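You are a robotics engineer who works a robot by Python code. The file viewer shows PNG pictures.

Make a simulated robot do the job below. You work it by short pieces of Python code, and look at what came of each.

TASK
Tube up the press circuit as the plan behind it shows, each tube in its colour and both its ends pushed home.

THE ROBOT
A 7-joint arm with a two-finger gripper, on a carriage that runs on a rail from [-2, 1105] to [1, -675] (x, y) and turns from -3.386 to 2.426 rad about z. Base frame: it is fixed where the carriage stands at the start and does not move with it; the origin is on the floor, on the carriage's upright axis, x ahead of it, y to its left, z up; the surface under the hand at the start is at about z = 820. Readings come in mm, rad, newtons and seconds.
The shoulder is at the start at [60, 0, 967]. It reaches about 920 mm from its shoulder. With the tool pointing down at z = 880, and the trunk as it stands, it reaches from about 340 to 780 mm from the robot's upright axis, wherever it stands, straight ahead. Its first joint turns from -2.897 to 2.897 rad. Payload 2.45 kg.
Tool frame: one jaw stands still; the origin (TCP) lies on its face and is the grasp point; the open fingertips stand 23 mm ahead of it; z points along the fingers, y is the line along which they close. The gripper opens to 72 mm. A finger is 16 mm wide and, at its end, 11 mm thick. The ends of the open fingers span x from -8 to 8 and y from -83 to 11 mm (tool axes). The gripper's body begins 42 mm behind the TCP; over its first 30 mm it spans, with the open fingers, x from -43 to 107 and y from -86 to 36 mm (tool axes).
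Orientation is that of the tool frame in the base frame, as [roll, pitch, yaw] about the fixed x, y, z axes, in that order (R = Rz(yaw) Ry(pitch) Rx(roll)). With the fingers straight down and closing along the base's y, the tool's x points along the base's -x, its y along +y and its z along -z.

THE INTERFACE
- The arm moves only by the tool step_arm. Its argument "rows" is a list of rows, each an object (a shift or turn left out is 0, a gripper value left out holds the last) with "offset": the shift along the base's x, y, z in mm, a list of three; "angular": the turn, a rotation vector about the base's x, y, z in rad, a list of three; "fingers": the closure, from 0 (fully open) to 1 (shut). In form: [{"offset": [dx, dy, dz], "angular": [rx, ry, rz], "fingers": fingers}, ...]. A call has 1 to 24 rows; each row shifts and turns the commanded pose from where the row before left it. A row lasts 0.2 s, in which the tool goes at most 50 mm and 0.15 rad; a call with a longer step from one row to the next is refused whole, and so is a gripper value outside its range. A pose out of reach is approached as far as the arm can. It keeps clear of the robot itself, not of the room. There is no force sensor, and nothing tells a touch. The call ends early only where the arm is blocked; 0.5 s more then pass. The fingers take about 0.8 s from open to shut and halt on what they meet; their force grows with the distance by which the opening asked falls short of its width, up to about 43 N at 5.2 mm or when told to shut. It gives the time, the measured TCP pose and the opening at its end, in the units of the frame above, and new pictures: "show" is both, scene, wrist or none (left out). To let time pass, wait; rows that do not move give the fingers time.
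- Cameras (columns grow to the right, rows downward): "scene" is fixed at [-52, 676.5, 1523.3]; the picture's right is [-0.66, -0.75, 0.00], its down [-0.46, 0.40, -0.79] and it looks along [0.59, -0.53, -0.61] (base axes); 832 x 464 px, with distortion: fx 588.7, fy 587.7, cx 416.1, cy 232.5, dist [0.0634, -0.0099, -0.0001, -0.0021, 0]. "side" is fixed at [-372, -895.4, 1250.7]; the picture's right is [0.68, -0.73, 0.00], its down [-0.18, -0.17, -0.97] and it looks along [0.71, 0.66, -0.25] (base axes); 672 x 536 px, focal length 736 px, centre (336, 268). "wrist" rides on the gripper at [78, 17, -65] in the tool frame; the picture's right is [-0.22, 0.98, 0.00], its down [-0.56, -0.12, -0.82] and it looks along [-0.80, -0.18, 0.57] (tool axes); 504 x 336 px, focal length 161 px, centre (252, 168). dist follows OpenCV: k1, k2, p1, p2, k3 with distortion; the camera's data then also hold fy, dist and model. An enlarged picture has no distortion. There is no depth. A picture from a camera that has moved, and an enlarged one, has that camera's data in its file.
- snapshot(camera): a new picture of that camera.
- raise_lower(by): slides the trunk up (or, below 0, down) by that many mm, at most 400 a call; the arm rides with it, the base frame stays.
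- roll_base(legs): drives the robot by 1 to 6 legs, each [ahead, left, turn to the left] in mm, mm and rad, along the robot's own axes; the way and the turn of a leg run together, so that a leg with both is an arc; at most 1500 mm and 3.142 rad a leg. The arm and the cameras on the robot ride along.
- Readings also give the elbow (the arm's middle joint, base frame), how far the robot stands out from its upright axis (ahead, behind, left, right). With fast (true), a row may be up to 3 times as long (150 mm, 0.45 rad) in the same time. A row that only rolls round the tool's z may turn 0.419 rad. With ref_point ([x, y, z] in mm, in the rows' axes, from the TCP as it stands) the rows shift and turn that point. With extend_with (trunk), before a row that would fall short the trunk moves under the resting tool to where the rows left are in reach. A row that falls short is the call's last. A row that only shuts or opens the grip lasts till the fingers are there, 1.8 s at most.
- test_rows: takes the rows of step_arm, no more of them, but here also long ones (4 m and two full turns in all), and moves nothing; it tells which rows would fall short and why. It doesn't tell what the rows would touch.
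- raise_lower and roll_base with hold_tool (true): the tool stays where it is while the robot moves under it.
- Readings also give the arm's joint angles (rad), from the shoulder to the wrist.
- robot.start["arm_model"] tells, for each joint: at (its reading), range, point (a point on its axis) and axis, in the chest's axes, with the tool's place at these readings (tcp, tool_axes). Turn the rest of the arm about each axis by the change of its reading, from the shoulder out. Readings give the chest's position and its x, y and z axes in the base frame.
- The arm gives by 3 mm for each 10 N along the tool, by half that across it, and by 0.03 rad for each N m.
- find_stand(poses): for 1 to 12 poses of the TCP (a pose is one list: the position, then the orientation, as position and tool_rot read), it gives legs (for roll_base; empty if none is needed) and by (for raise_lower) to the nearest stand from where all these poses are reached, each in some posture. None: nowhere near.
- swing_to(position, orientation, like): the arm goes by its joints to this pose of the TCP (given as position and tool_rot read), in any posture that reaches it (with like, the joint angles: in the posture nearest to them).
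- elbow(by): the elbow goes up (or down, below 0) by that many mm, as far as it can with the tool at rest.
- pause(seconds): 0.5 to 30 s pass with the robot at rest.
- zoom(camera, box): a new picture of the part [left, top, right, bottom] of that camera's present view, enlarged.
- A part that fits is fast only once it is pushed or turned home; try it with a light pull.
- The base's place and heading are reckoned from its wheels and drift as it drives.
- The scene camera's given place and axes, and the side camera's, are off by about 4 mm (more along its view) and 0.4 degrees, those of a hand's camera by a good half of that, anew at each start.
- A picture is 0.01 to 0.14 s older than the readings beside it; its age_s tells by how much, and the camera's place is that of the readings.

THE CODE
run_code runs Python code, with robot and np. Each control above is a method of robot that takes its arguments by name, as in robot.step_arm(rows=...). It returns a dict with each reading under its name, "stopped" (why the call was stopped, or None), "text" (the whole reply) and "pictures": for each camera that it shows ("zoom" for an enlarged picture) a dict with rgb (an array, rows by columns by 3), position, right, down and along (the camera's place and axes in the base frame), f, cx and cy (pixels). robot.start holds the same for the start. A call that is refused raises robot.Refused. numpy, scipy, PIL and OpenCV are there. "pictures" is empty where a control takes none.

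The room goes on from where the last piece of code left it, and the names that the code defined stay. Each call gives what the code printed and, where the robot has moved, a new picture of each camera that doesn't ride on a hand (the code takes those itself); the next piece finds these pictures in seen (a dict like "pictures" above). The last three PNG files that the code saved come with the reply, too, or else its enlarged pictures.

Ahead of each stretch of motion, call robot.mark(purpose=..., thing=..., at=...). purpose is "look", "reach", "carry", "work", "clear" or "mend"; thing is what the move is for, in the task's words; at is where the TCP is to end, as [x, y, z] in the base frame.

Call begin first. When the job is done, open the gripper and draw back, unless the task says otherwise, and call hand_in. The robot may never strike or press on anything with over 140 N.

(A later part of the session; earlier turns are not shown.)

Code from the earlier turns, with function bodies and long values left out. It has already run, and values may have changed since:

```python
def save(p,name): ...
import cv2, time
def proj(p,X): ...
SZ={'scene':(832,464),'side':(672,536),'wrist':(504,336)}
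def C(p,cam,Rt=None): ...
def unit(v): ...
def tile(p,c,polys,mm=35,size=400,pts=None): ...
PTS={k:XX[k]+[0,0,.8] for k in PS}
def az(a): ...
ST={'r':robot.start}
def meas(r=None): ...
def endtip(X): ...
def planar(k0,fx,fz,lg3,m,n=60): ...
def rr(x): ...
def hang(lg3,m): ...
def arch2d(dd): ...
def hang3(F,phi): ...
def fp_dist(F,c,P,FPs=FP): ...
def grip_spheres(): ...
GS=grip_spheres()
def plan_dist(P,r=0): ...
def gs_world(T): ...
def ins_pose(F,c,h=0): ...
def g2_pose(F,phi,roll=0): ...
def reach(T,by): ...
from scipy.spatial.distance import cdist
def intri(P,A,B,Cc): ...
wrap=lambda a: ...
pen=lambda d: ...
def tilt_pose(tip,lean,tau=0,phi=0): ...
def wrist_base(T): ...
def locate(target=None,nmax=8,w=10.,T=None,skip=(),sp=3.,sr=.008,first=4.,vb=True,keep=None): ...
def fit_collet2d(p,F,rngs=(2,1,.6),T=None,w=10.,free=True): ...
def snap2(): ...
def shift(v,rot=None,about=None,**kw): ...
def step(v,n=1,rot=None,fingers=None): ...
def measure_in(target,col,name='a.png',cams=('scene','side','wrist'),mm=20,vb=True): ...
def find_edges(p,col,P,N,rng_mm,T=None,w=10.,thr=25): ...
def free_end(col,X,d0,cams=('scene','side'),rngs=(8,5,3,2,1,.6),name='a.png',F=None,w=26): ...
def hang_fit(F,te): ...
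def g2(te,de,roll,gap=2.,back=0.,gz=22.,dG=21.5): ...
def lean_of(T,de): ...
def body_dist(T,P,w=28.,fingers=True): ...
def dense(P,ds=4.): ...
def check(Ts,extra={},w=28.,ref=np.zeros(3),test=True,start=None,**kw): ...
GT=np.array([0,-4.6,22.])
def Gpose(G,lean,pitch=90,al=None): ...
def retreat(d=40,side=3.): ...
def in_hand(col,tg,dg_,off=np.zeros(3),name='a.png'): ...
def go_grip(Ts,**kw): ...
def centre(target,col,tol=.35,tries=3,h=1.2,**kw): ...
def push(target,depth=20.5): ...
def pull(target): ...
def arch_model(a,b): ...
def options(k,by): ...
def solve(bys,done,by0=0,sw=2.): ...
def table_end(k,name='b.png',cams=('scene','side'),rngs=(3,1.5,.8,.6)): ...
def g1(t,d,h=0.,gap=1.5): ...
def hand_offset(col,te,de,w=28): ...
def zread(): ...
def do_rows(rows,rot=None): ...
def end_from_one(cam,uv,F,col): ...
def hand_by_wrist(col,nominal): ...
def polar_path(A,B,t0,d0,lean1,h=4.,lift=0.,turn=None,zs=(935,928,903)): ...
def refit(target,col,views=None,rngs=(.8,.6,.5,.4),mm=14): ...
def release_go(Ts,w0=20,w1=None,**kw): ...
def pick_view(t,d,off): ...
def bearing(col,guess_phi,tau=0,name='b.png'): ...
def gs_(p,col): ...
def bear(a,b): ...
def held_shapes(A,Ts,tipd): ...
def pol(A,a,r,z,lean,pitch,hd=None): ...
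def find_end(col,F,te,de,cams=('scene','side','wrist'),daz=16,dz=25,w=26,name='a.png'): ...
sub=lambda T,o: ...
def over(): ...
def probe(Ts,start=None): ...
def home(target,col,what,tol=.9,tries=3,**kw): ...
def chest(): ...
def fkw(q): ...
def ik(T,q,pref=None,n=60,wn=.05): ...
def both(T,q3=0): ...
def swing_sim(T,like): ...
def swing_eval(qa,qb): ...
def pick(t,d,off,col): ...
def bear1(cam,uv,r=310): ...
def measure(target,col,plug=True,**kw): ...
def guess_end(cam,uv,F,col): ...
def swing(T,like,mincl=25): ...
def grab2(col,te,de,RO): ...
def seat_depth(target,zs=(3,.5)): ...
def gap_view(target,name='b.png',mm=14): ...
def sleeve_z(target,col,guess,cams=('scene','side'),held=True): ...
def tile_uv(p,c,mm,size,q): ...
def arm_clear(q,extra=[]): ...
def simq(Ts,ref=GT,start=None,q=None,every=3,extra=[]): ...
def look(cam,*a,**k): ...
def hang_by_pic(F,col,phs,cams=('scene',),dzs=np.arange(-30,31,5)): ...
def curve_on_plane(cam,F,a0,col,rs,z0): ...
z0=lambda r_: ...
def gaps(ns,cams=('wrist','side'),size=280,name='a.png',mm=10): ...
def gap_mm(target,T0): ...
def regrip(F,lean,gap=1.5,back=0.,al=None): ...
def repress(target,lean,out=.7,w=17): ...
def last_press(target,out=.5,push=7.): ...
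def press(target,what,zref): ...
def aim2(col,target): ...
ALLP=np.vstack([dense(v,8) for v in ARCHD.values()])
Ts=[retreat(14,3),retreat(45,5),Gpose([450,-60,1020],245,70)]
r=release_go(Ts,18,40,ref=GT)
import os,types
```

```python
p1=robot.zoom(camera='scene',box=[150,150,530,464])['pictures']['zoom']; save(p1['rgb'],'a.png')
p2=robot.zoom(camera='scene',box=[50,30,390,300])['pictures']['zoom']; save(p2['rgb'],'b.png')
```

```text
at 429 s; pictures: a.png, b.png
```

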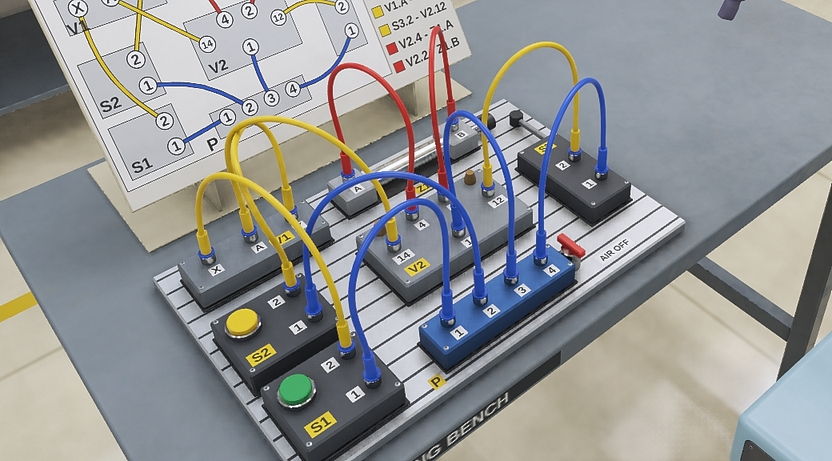

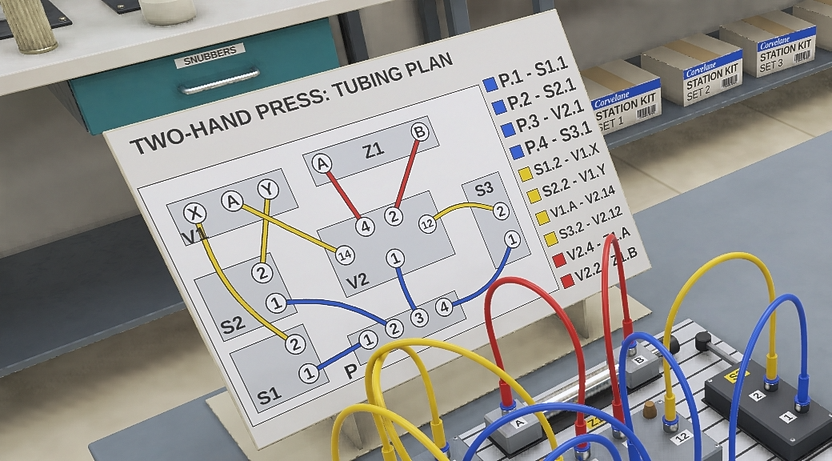

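```python
fs=sorted(os.listdir('pics'))
import json
from PIL import Image
zs=sorted([f_ for f_ in fs if f_.endswith('_zoom.json')],key=lambda s:int(s.split('_')[0]))
print(open('pics/'+zs[-1]).read()[:600])
hits=[]
for z_ in zs:
    j_=json.load(open('pics/'+z_))
    try:
        pp={k_:(np.array(j_[k_],float) if isinstance(j_[k_],list) else j_[k_]) for k_ in('position','right','down','along','f','cx','cy')}
    except Exception as e: 
        print(z_,e); break
    F=PTS['S1.2']; zz=(F-pp['position'])@pp['along']
    if zz<20: continue
    uv=proj(pp,F)[0]; cam='side' if abs(pp['position'][0]+372)<5 else 'scene' if abs(pp['position'][2]-1523)<5 else 'wrist'
    W,H=SZ[cam]
    if 20<uv[0]<W-20 and 20<uv[1]<H-20 and pp['f']/zz>2.0: hits.append((int(z_.split('_')[0]),cam,round(pp['f']/zz,1),round(np.degrees(np.arcsin(-unit(F-pp['position'])[2])))))
print([h_ for h_ in hits if h_[1]=='side']); print([h_ for h_ in hits if h_[1]=='wrist'])
```

```text
loat64(2.8), 13), (430, 'side', np.float64(2.8), 13), (441, 'side', np.float64(2.8), 13), (495, 'side', np.float64(2.8), 13), (607, 'side', np.float64(2.8), 13), (618, 'side', np.float64(2.8), 13), (629, 'side', np.float64(2.8), 13), (668, 'side', np.float64(2.8), 13), (680, 'side', np.float64(2.8), 13), (691, 'side', np.float64(2.8), 13), (698, 'side', np.float64(2.8), 13), (710, 'side', np.float64(2.8), 13), (721, 'side', np.float64(2.8), 13), (732, 'side', np.float64(2.8), 13), (740, 'side', np.float64(2.8), 13), (753, 'side', np.float64(2.8), 13), (765, 'side', np.float64(2.8), 13), (774, 'side', np.float64(2.8), 13), (779, 'side', np.float64(2.8), 13), (791, 'side', np.float64(2.8), 13), (802, 'side', np.float64(2.8), 13), (806, 'side', np.float64(2.8), 13), (817, 'side', np.float64(2.8), 13), (826, 'side', np.float64(2.8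), 13), (832, 'side', np.float64(2.8), 13), (837, 'side', np.float64(2.8), 13), (843, 'side', np.float64(2.8), 13), (848, 'side', np.float64(2.8), 13), (860, 'side', np.float64(2.8), 13), (873, 'side', np.float64(2.8), 13), (882, 'side', np.float64(2.8), 13), (887, 'side', np.float64(2.8), 13), (900, 'side', np.float64(2.8), 13), (904, 'side', np.float64(2.8), 13), (905, 'side', np.float64(2.8), 13), (950, 'side', np.float64(2.8), 13), (961, 'side', np.float64(2.8), 13), (970, 'side', np.float64(2.8), 13), (975, 'side', np.float64(2.8), 13), (1105, 'side', np.float64(2.8), 13), (1118, 'side', np.float64(2.8), 13), (1127, 'side', np.float64(2.8), 13), (1132, 'side', np.float64(2.8), 13), (1192, 'side', np.float64(2.8), 13), (1203, 'side', np.float64(2.8), 13), (1212, 'side', np.float64(2.8), 13), (1217, 'side', np.float64(2.8), 13), (1248, 'side', np.float64(2.8), 13), (1261, 'side', np.float64(2.8), 13), (1273, 'side', np.float64(2.8), 13), (1282, 'side', np.float64(2.8), 13), (1287, 'side', np.float64(2.8), 13), (1291, 'side', np.float64(2.8), 13), (1296, 'side', np.float64(2.8), 13), (1304, 'side', np.float64(2.8), 13), (1305, 'side', np.float64(2.8), 13), (1306, 'side', np.float64(2.8), 13), (1307, 'side', np.float64(2.8), 13), (1308, 'side', np.float64(2.8), 13), (1309, 'side', np.float64(2.8), 13), (1316, 'side', np.float64(2.8), 13), (1323, 'side', np.float64(2.8), 13), (1329, 'side', np.float64(2.8), 13), (1334, 'side', np.float64(2.8), 13), (1346, 'side', np.float64(2.8), 13), (1359, 'side', np.float64(2.8), 13), (1368, 'side', np.float64(2.8), 13), (1373, 'side', np.float64(2.8), 13), (1398, 'side', np.float64(2.8), 13), (1399, 'side', np.float64(2.8), 13), (1400, 'side', np.float64(2.8), 13), (1401, 'side', np.float64(2.8), 13), (1402, 'side', np.float64(2.8),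 13), (1403, 'side', np.float64(2.8), 13), (1407, 'side', np.float64(2.8), 13), (1410, 'side', np.float64(2.8), 13), (1413, 'side', np.float64(2.8), 13), (1425, 'side', np.float64(2.8), 13), (1438, 'side', np.float64(2.8), 13), (1447, 'side', np.float64(2.8), 13), (1452, 'side', np.float64(2.8), 13), (1457, 'side', np.float64(2.8), 13), (1460, 'side', np.float64(2.8), 13), (1463, 'side', np.float64(2.8), 13), (1466, 'side', np.float64(2.8), 13), (1469, 'side', np.float64(2.8), 13), (1563, 'side', np.float64(2.8), 13), (1564, 'side', np.float64(2.8), 13), (1565, 'side', np.float64(2.8), 13), (1566, 'side', np.float64(2.8), 13), (1567, 'side', np.float64(2.8), 13), (1604, 'side', np.float64(2.8), 13), (1605, 'side', np.float64(2.8), 13), (1606, 'side', np.float64(2.8), 13), (1848, 'side', np.float64(2.8), 13), (1856, 'side', np.float64(2.8), 13), (1857, 'side', np.float64(2.8), 13), (1858, 'side', np.float64(2.8), 13), (1873, 'side', np.float64(2.8), 13), (1882, 'side', np.float64(2.8), 13), (1887, 'side', np.float64(2.8), 13), (1955, 'side', np.float64(2.8), 13), (1958, 'side', np.float64(2.8), 13), (1965, 'side', np.float64(2.8), 13), (1966, 'side', np.float64(2.8), 13), (1967, 'side', np.float64(2.8), 13), (1968, 'side', np.float64(2.8), 13), (1969, 'side', np.float64(2.8), 13), (1975, 'side', np.float64(2.8), 13)]
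[(143, 'wrist', np.float64(4.1), 8), (146, 'wrist', np.float64(4.1), 8), (152, 'wrist', np.float64(4.1), 8), (155, 'wrist', np.float64(4.1), 8), (528, 'wrist', np.float64(6.7), 11), (540, 'wrist', np.float64(6.7), 9), (551, 'wrist', np.float64(6.7), 9), (562, 'wrist', np.float64(6.6), 10), (601, 'wrist', np.float64(8.7), 31), (612, 'wrist', np.float64(8.7), 30), (663, 'wrist', np.float64(3.9), 10), (669, 'wrist', np.float64(2.9), 10), (675, 'wrist', np.float64(3.9), 10), (681, 'wrist', np.float64(2.9), 10), (684, 'wrist', np.float64(3.4), 9), (692, 'wrist', np.float64(3.4), 7), (699, 'wrist', np.float64(3.4), 8), (705, 'wrist', np.float64(3.9), 11), (711, 'wrist', np.float64(2.9), 11), (716, 'wrist', np.float64(3.9), 10), (722, 'wrist', np.float64(2.9), 10), (725, 'wrist', np.float64(3.4), 9), (733, 'wrist', np.float64(3.4), 8), (734, 'wrist', np.float64(3.4), 8), (741, 'wrist', np.float64(3.4), 8), (748, 'wrist', np.float64(3.9), 10), (754, 'wrist', np.float64(2.9), 10), (762, 'wrist', np.float64(3.9), 9), (766, 'wrist', np.float64(2.9), 9), (769, 'wrist', np.float64(3.4), 8), (775, 'wrist', np.float64(3.4), 5), (780, 'wrist', np.float64(3.4), 7), (786, 'wrist', np.float64(3.9), 10), (792, 'wrist', np.float64(2.9), 10), (814, 'wrist', np.float64(3.8), 9), (818, 'wrist', np.float64(2.9), 9), (821, 'wrist', np.float64(3.4), 8), (827, 'wrist', np.float64(3.4), 6), (833, 'wrist', np.float64(3.4), 6), (838, 'wrist', np.float64(3.4), 6), (844, 'wrist', np.float64(3.4), 6), (849, 'wrist', np.float64(3.4), 7), (855, 'wrist', np.float64(3.9), 10), (861, 'wrist', np.float64(2.9), 10), (870, 'wrist', np.float64(3.9), 9), (874, 'wrist', np.float64(2.9), 9), (877, 'wrist', np.float64(3.4), 8), (883, 'wrist', np.float64(3.4), 6), (888, 'wrist', np.float64(3.4), 6), (912, 'wrist', np.float64(3.8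), 6), (913, 'wrist', np.float64(3.8), 6), (920, 'wrist', np.float64(3.8), 6), (921, 'wrist', np.float64(3.8), 6), (943, 'wrist', np.float64(8.2), 20), (946, 'wrist', np.float64(8.2), 20), (951, 'wrist', np.float64(6.2), 20), (954, 'wrist', np.float64(8.3), 19), (957, 'wrist', np.float64(8.3), 19), (962, 'wrist', np.float64(6.3), 19), (965, 'wrist', np.float64(7.3), 18), (971, 'wrist', np.float64(7.4), 12), (976, 'wrist', np.float64(7.4), 14), (1021, 'wrist', np.float64(5.5), 9), (1023, 'wrist', np.float64(5.5), 9), (1032, 'wrist', np.float64(5.5), 9), (1034, 'wrist', np.float64(5.5), 9), (1042, 'wrist', np.float64(5.4), 9), (1043, 'wrist', np.float64(5.4), 9), (1099, 'wrist', np.float64(7.7), 15), (1102, 'wrist', np.float64(7.7), 15), (1112, 'wrist', np.float64(7.7), 14), (1115, 'wrist', np.float64(7.7), 14), (1187, 'wrist', np.float64(7.2), 17), (1193, 'wrist', np.float64(5.3), 17), (1197, 'wrist', np.float64(7.3), 15), (1200, 'wrist', np.float64(7.3), 15), (1204, 'wrist', np.float64(5.3), 15), (1244, 'wrist', np.float64(6.5), 11), (1257, 'wrist', np.float64(6.6), 11), (1269, 'wrist', np.float64(6.6), 10), (1302, 'wrist', np.float64(6.5), 8), (1342, 'wrist', np.float64(6.6), 10), (1355, 'wrist', np.float64(6.7), 9), (1388, 'wrist', np.float64(6.1), 17), (1390, 'wrist', np.float64(6.1), 17), (1395, 'wrist', np.float64(6.1), 17), (1396, 'wrist', np.float64(6.1), 17), (1397, 'wrist', np.float64(6.1), 17), (1418, 'wrist', np.float64(6.0), 15), (1420, 'wrist', np.float64(7.4), 15), (1422, 'wrist', np.float64(7.4), 15), (1430, 'wrist', np.float64(6.0), 12), (1433, 'wrist', np.float64(7.3), 12), (1435, 'wrist', np.float64(7.3), 12), (1511, 'wrist', np.float64(2.5), 9), (1524, 'wrist', np.float64(2.5), 8), (1536, 'wrist', np.float64(2.5), 8), (1539, 'wrist', np.float64(2.9), 7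), (1545, 'wrist', np.float64(2.9), 5), (1550, 'wrist', np.float64(2.9), 5), (1590, 'wrist', np.float64(6.2), 9), (1600, 'wrist', np.float64(6.2), 9), (1615, 'wrist', np.float64(6.1), 8), (1665, 'wrist', np.float64(3.4), 6), (1675, 'wrist', np.float64(3.3), 6), (1846, 'wrist', np.float64(7.0), 10), (1871, 'wrist', np.float64(6.9), 9), (1920, 'wrist', np.float64(2.3), 6), (1930, 'wrist', np.float64(2.3), 5)]
at 429 s; pictures: none, as the robot has not moved
```

```python
def oldpic(n_):
    j_=json.load(open('pics/%03d_zoom.json'%n_)); pp={k_:(np.array(j_[k_],float) if isinstance(j_[k_],list) else j_[k_]) for k_ in('position','right','down','along','f','cx','cy')}
    pp['rgb']=np.array(Image.open('pics/%03d_zoom.png'%n_).convert('RGB')); return pp
def otile(n_,name_='S1.2',mm=14,size=280):
    pp=oldpic(n_)
    if abs(pp['position'][0]+372)<5: pp=C(pp,'side')
    im=tile(pp,PTS[name_]+[0,0,1],[],mm,size)
    if pp['down'][2]>0: im=im[::-1,::-1].copy()
    cv2.putText(im,str(n_),(3,16),0,.5,(255,255,255),1); return im
A_=[965,971,976,1021,1042,1099,1187,1244,1302,1355,1397,1435,1590,1846,1871]
save(np.vstack([np.hstack([otile(n_) for n_ in A_[i_:i_+5]]) for i_ in(0,5,10)]),'a.png')
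B_=[961,970,975,1105,1305,1400,1565,1605,1857,1967]
save(np.vstack([np.hstack([otile(n_,mm=10) for n_ in B_[i_:i_+5]]) for i_ in(0,5)]),'b.png')
```

```text
at 429 s; pictures: a.png, b.png
```

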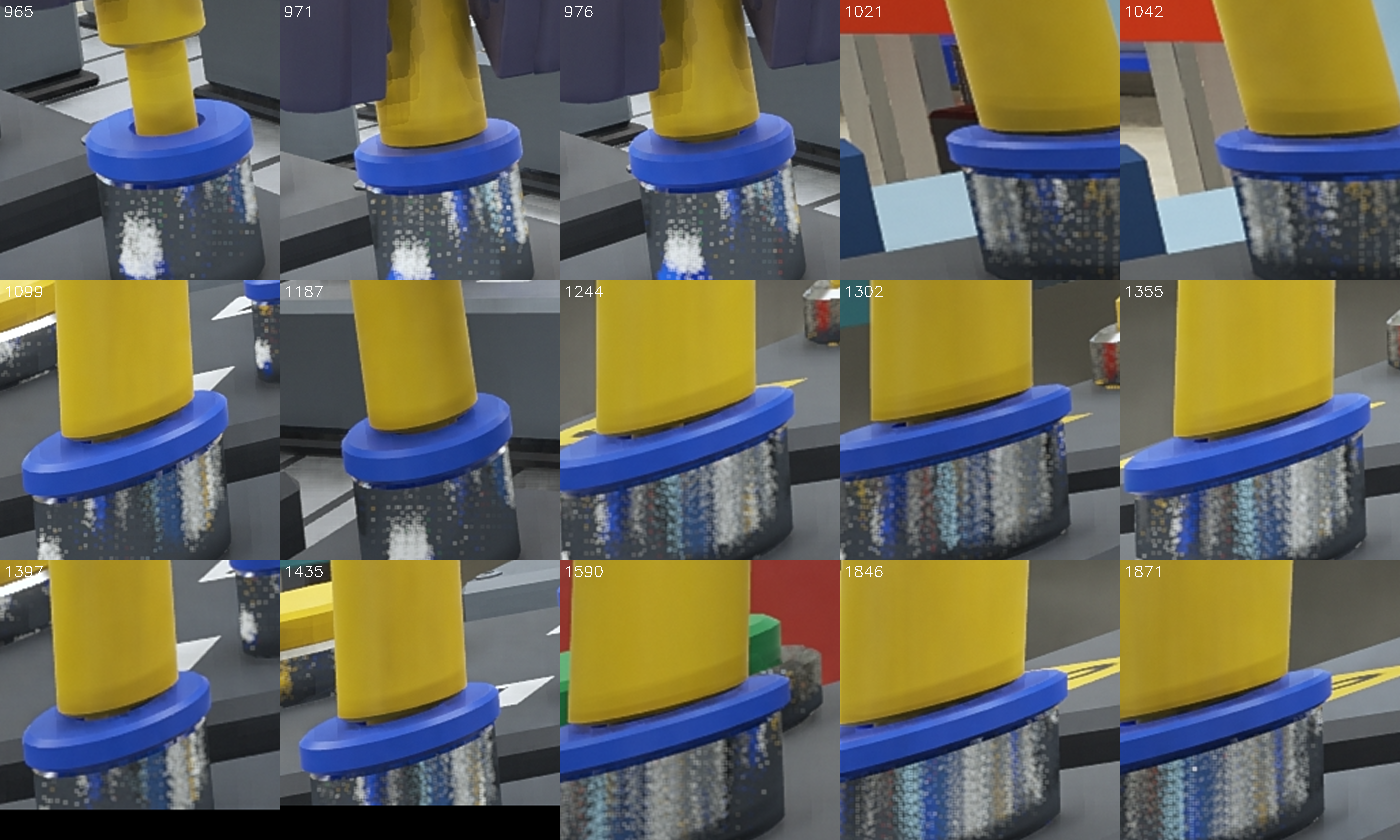

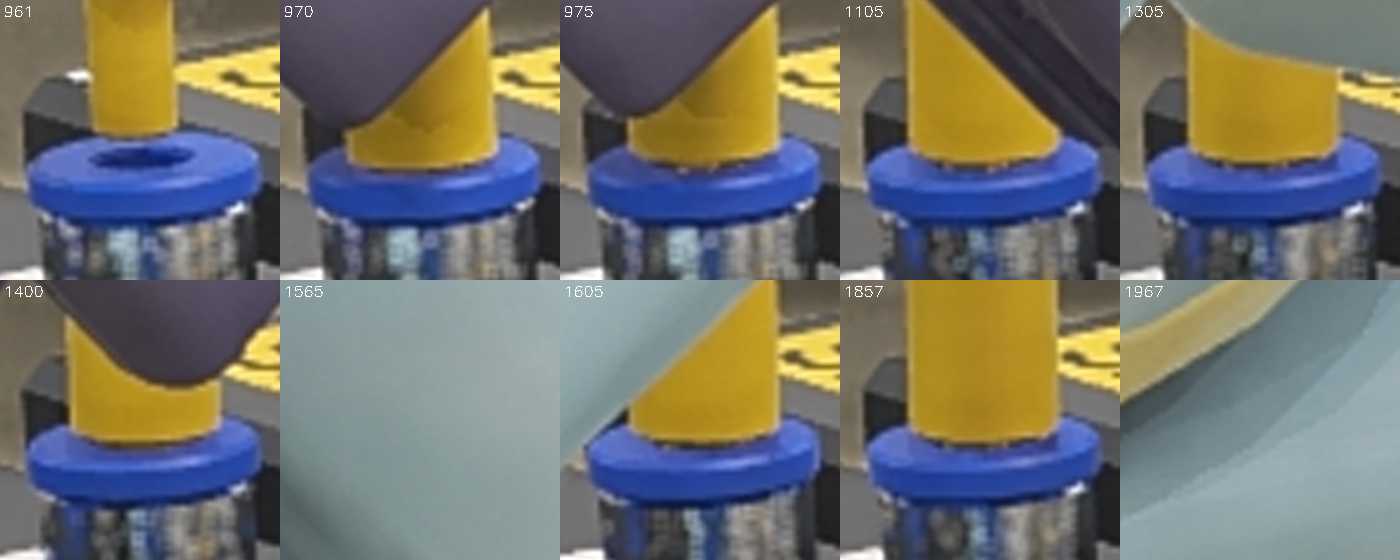

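```python
def hits_of(name_,minres=2.0):
    out=[]
    for z_ in zs:
        j_=json.load(open('pics/'+z_)); pp={k_:(np.array(j_[k_],float) if isinstance(j_[k_],list) else j_[k_]) for k_ in('position','right','down','along','f','cx','cy')}
        F=PTS[name_]; zz=(F-pp['position'])@pp['along']
        if zz<20: continue
        uv=proj(pp,F)[0]; cam='side' if abs(pp['position'][0]+372)<5 else 'scene' if abs(pp['position'][2]-1523)<5 else 'wrist'
        W,H=SZ[cam]
        if 20<uv[0]<W-20 and 20<uv[1]<H-20 and pp['f']/zz>minres: out.append((int(z_.split('_')[0]),cam,float(round(pp['f']/zz,1)),int(round(np.degrees(np.arcsin(-unit(F-pp['position'])[2]))))))
    return out
h_=hits_of('V2.1'); print([x for x in h_ if x[1]=='wrist' and x[0]>1470 and x[2]>4]); print([x[0] for x in h_ if x[1]=='side' and x[0]>1470])
```

```text
[(1502, 'wrist', 8.6, 23), (1511, 'wrist', 6.4, 23), (1514, 'wrist', 8.4, 20), (1524, 'wrist', 6.2, 20), (1526, 'wrist', 8.7, 20), (1536, 'wrist', 6.4, 20), (1539, 'wrist', 7.5, 18), (1545, 'wrist', 7.4, 12), (1550, 'wrist', 7.3, 14), (1586, 'wrist', 8.8, 22), (1595, 'wrist', 10.9, 22), (1611, 'wrist', 8.9, 21), (1663, 'wrist', 6.3, 10), (1665, 'wrist', 6.4, 10), (1673, 'wrist', 6.2, 10), (1675, 'wrist', 6.2, 10), (1715, 'wrist', 8.0, 17), (1717, 'wrist', 8.0, 17), (1718, 'wrist', 8.0, 17), (1725, 'wrist', 8.0, 17), (1728, 'wrist', 8.0, 17), (1740, 'wrist', 8.0, 16), (1742, 'wrist', 8.0, 16), (1743, 'wrist', 8.0, 16), (1839, 'wrist', 4.8, 12), (1843, 'wrist', 4.8, 12), (1853, 'wrist', 4.8, 12), (1864, 'wrist', 4.8, 11), (1868, 'wrist', 4.8, 11), (1877, 'wrist', 4.2, 9), (1883, 'wrist', 4.3, 7), (1888, 'wrist', 4.3, 7)]
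[1510, 1523, 1535, 1544, 1549, 1562, 1563, 1564, 1593, 1601, 1602, 1603, 1604, 1605, 1618, 1627, 1632, 1723, 1731, 1732, 1733, 1734, 1735, 1748, 1757, 1762, 1848, 1856, 1857, 1859, 1860, 1873, 1882, 1887, 1924, 1934, 1943, 1948, 1954, 1955, 1957, 1958, 1967, 1968, 1975, 1976, 1977, 1978, 1979, 1985, 1986, 1987, 1988]
at 429 s; pictures: none, as the robot has not moved
```

```python
A_=[1539,1545,1550,1586,1595,1611,1663,1665,1715,1740,1839,1853,1877,1883,1888]
save(np.vstack([np.hstack([otile(n_,'V2.1') for n_ in A_[i_:i_+5]]) for i_ in(0,5,10)]),'a.png')
B_=[1535,1544,1549,1562,1602,1632,1732,1860,1957,1986]
save(np.vstack([np.hstack([otile(n_,'V2.1',mm=10) for n_ in B_[i_:i_+5]]) for i_ in(0,5)]),'b.png')
```

```text
at 429 s; pictures: a.png, b.png
```

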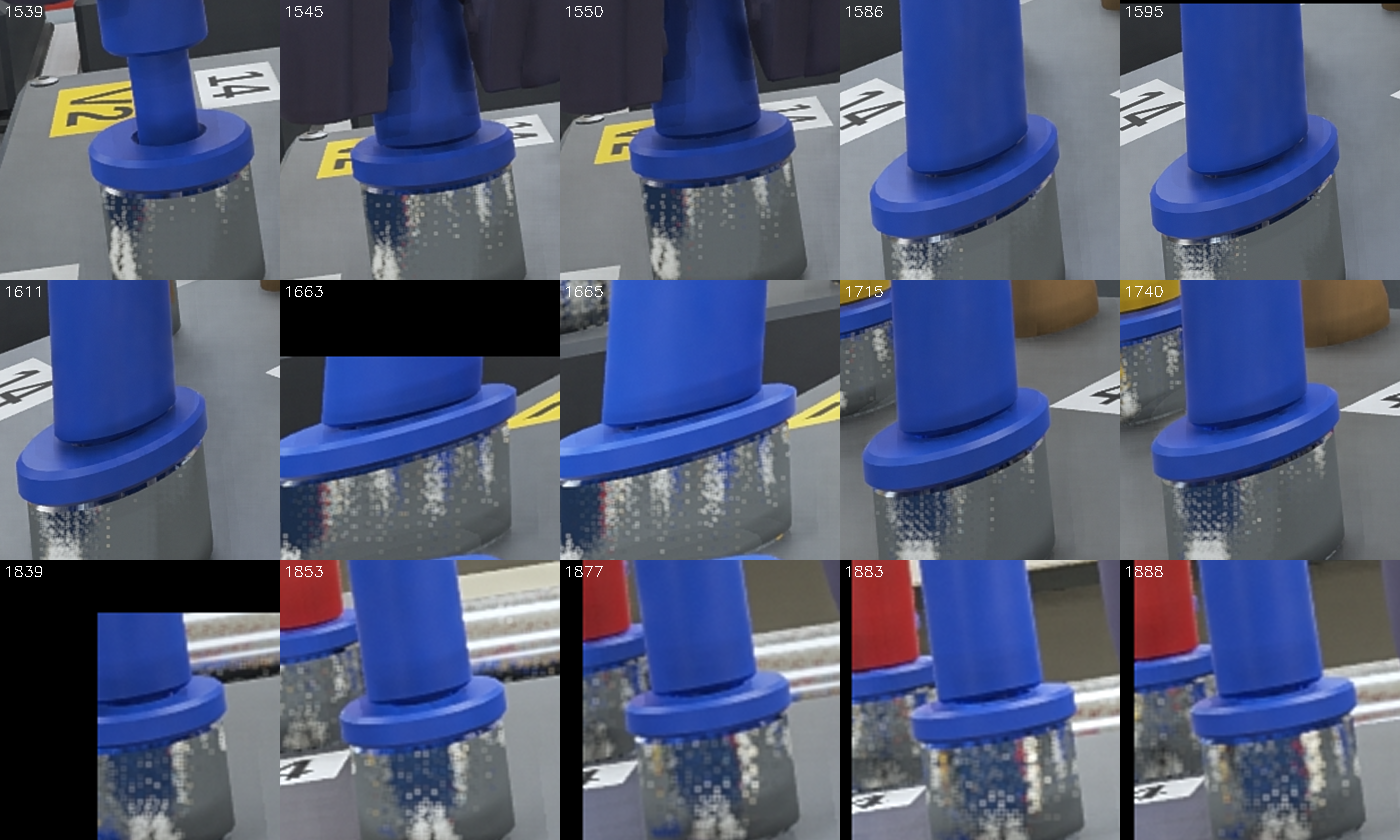

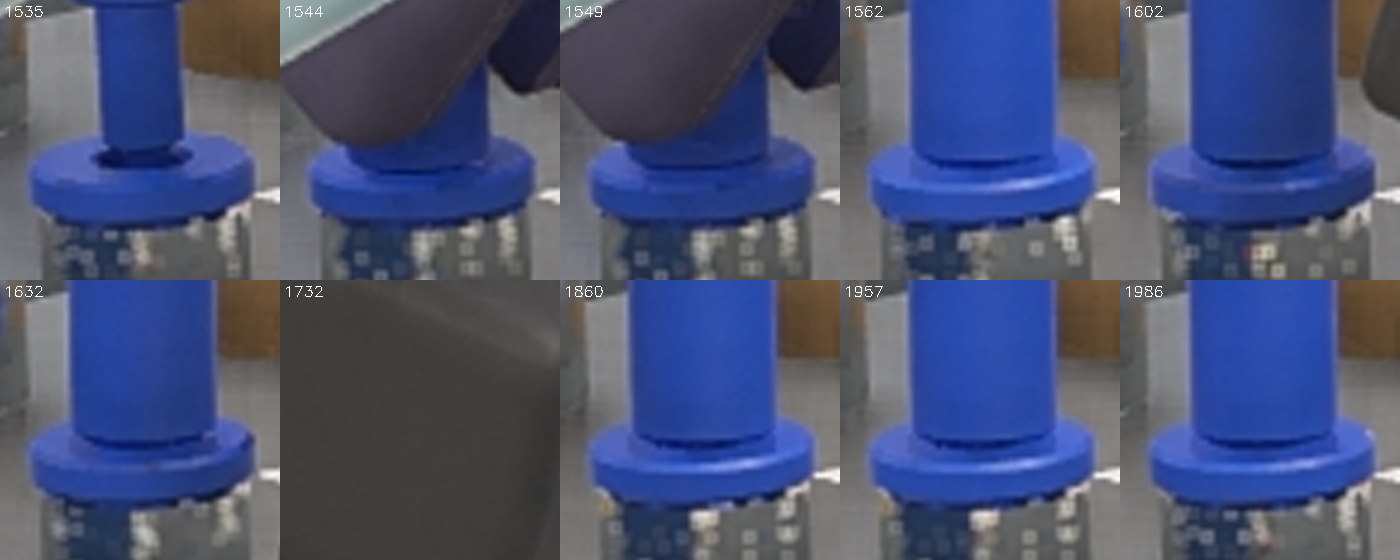

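```python
a0=robot.start['pictures']['scene']['rgb']; a1=robot.snapshot(camera='scene')['pictures']['scene']['rgb']
save(np.vstack([a0,a1]),'a.png')
d_=np.abs(cv2.GaussianBlur(a0.astype(np.float32),(0,0),1)-cv2.GaussianBlur(a1.astype(np.float32),(0,0),1)).max(2)
save(np.repeat(np.clip(d_*4,0,255).astype(np.uint8)[...,None],3,2),'b.png')
T_=meas(); print('hand to tubes',(cdist(gs_world(T_),ALLP)-GS[:,3:]).min().round(0),'width',ST['r']['width'])
```

```text
hand to tubes 171.0 width 39.8
at 429 s; pictures: a.png, b.png
```

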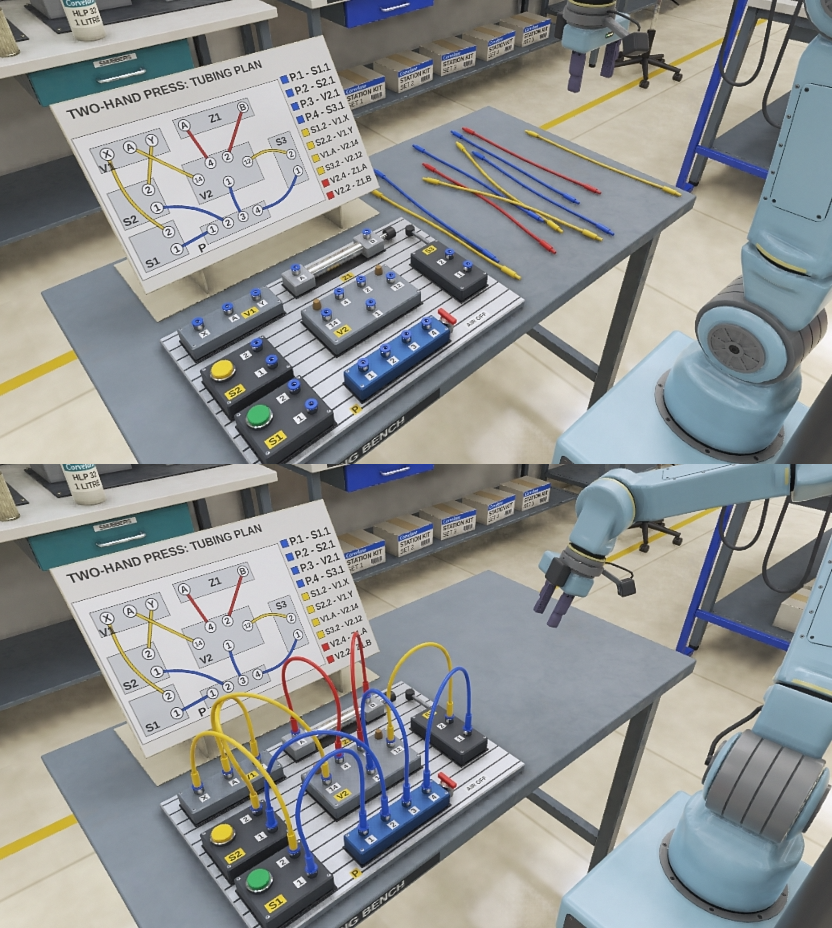

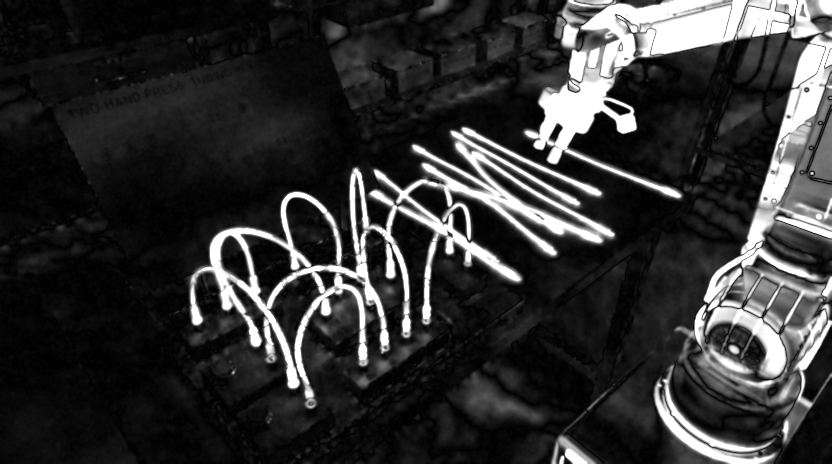

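Request:
hand_in()

```text
Handed in.
```

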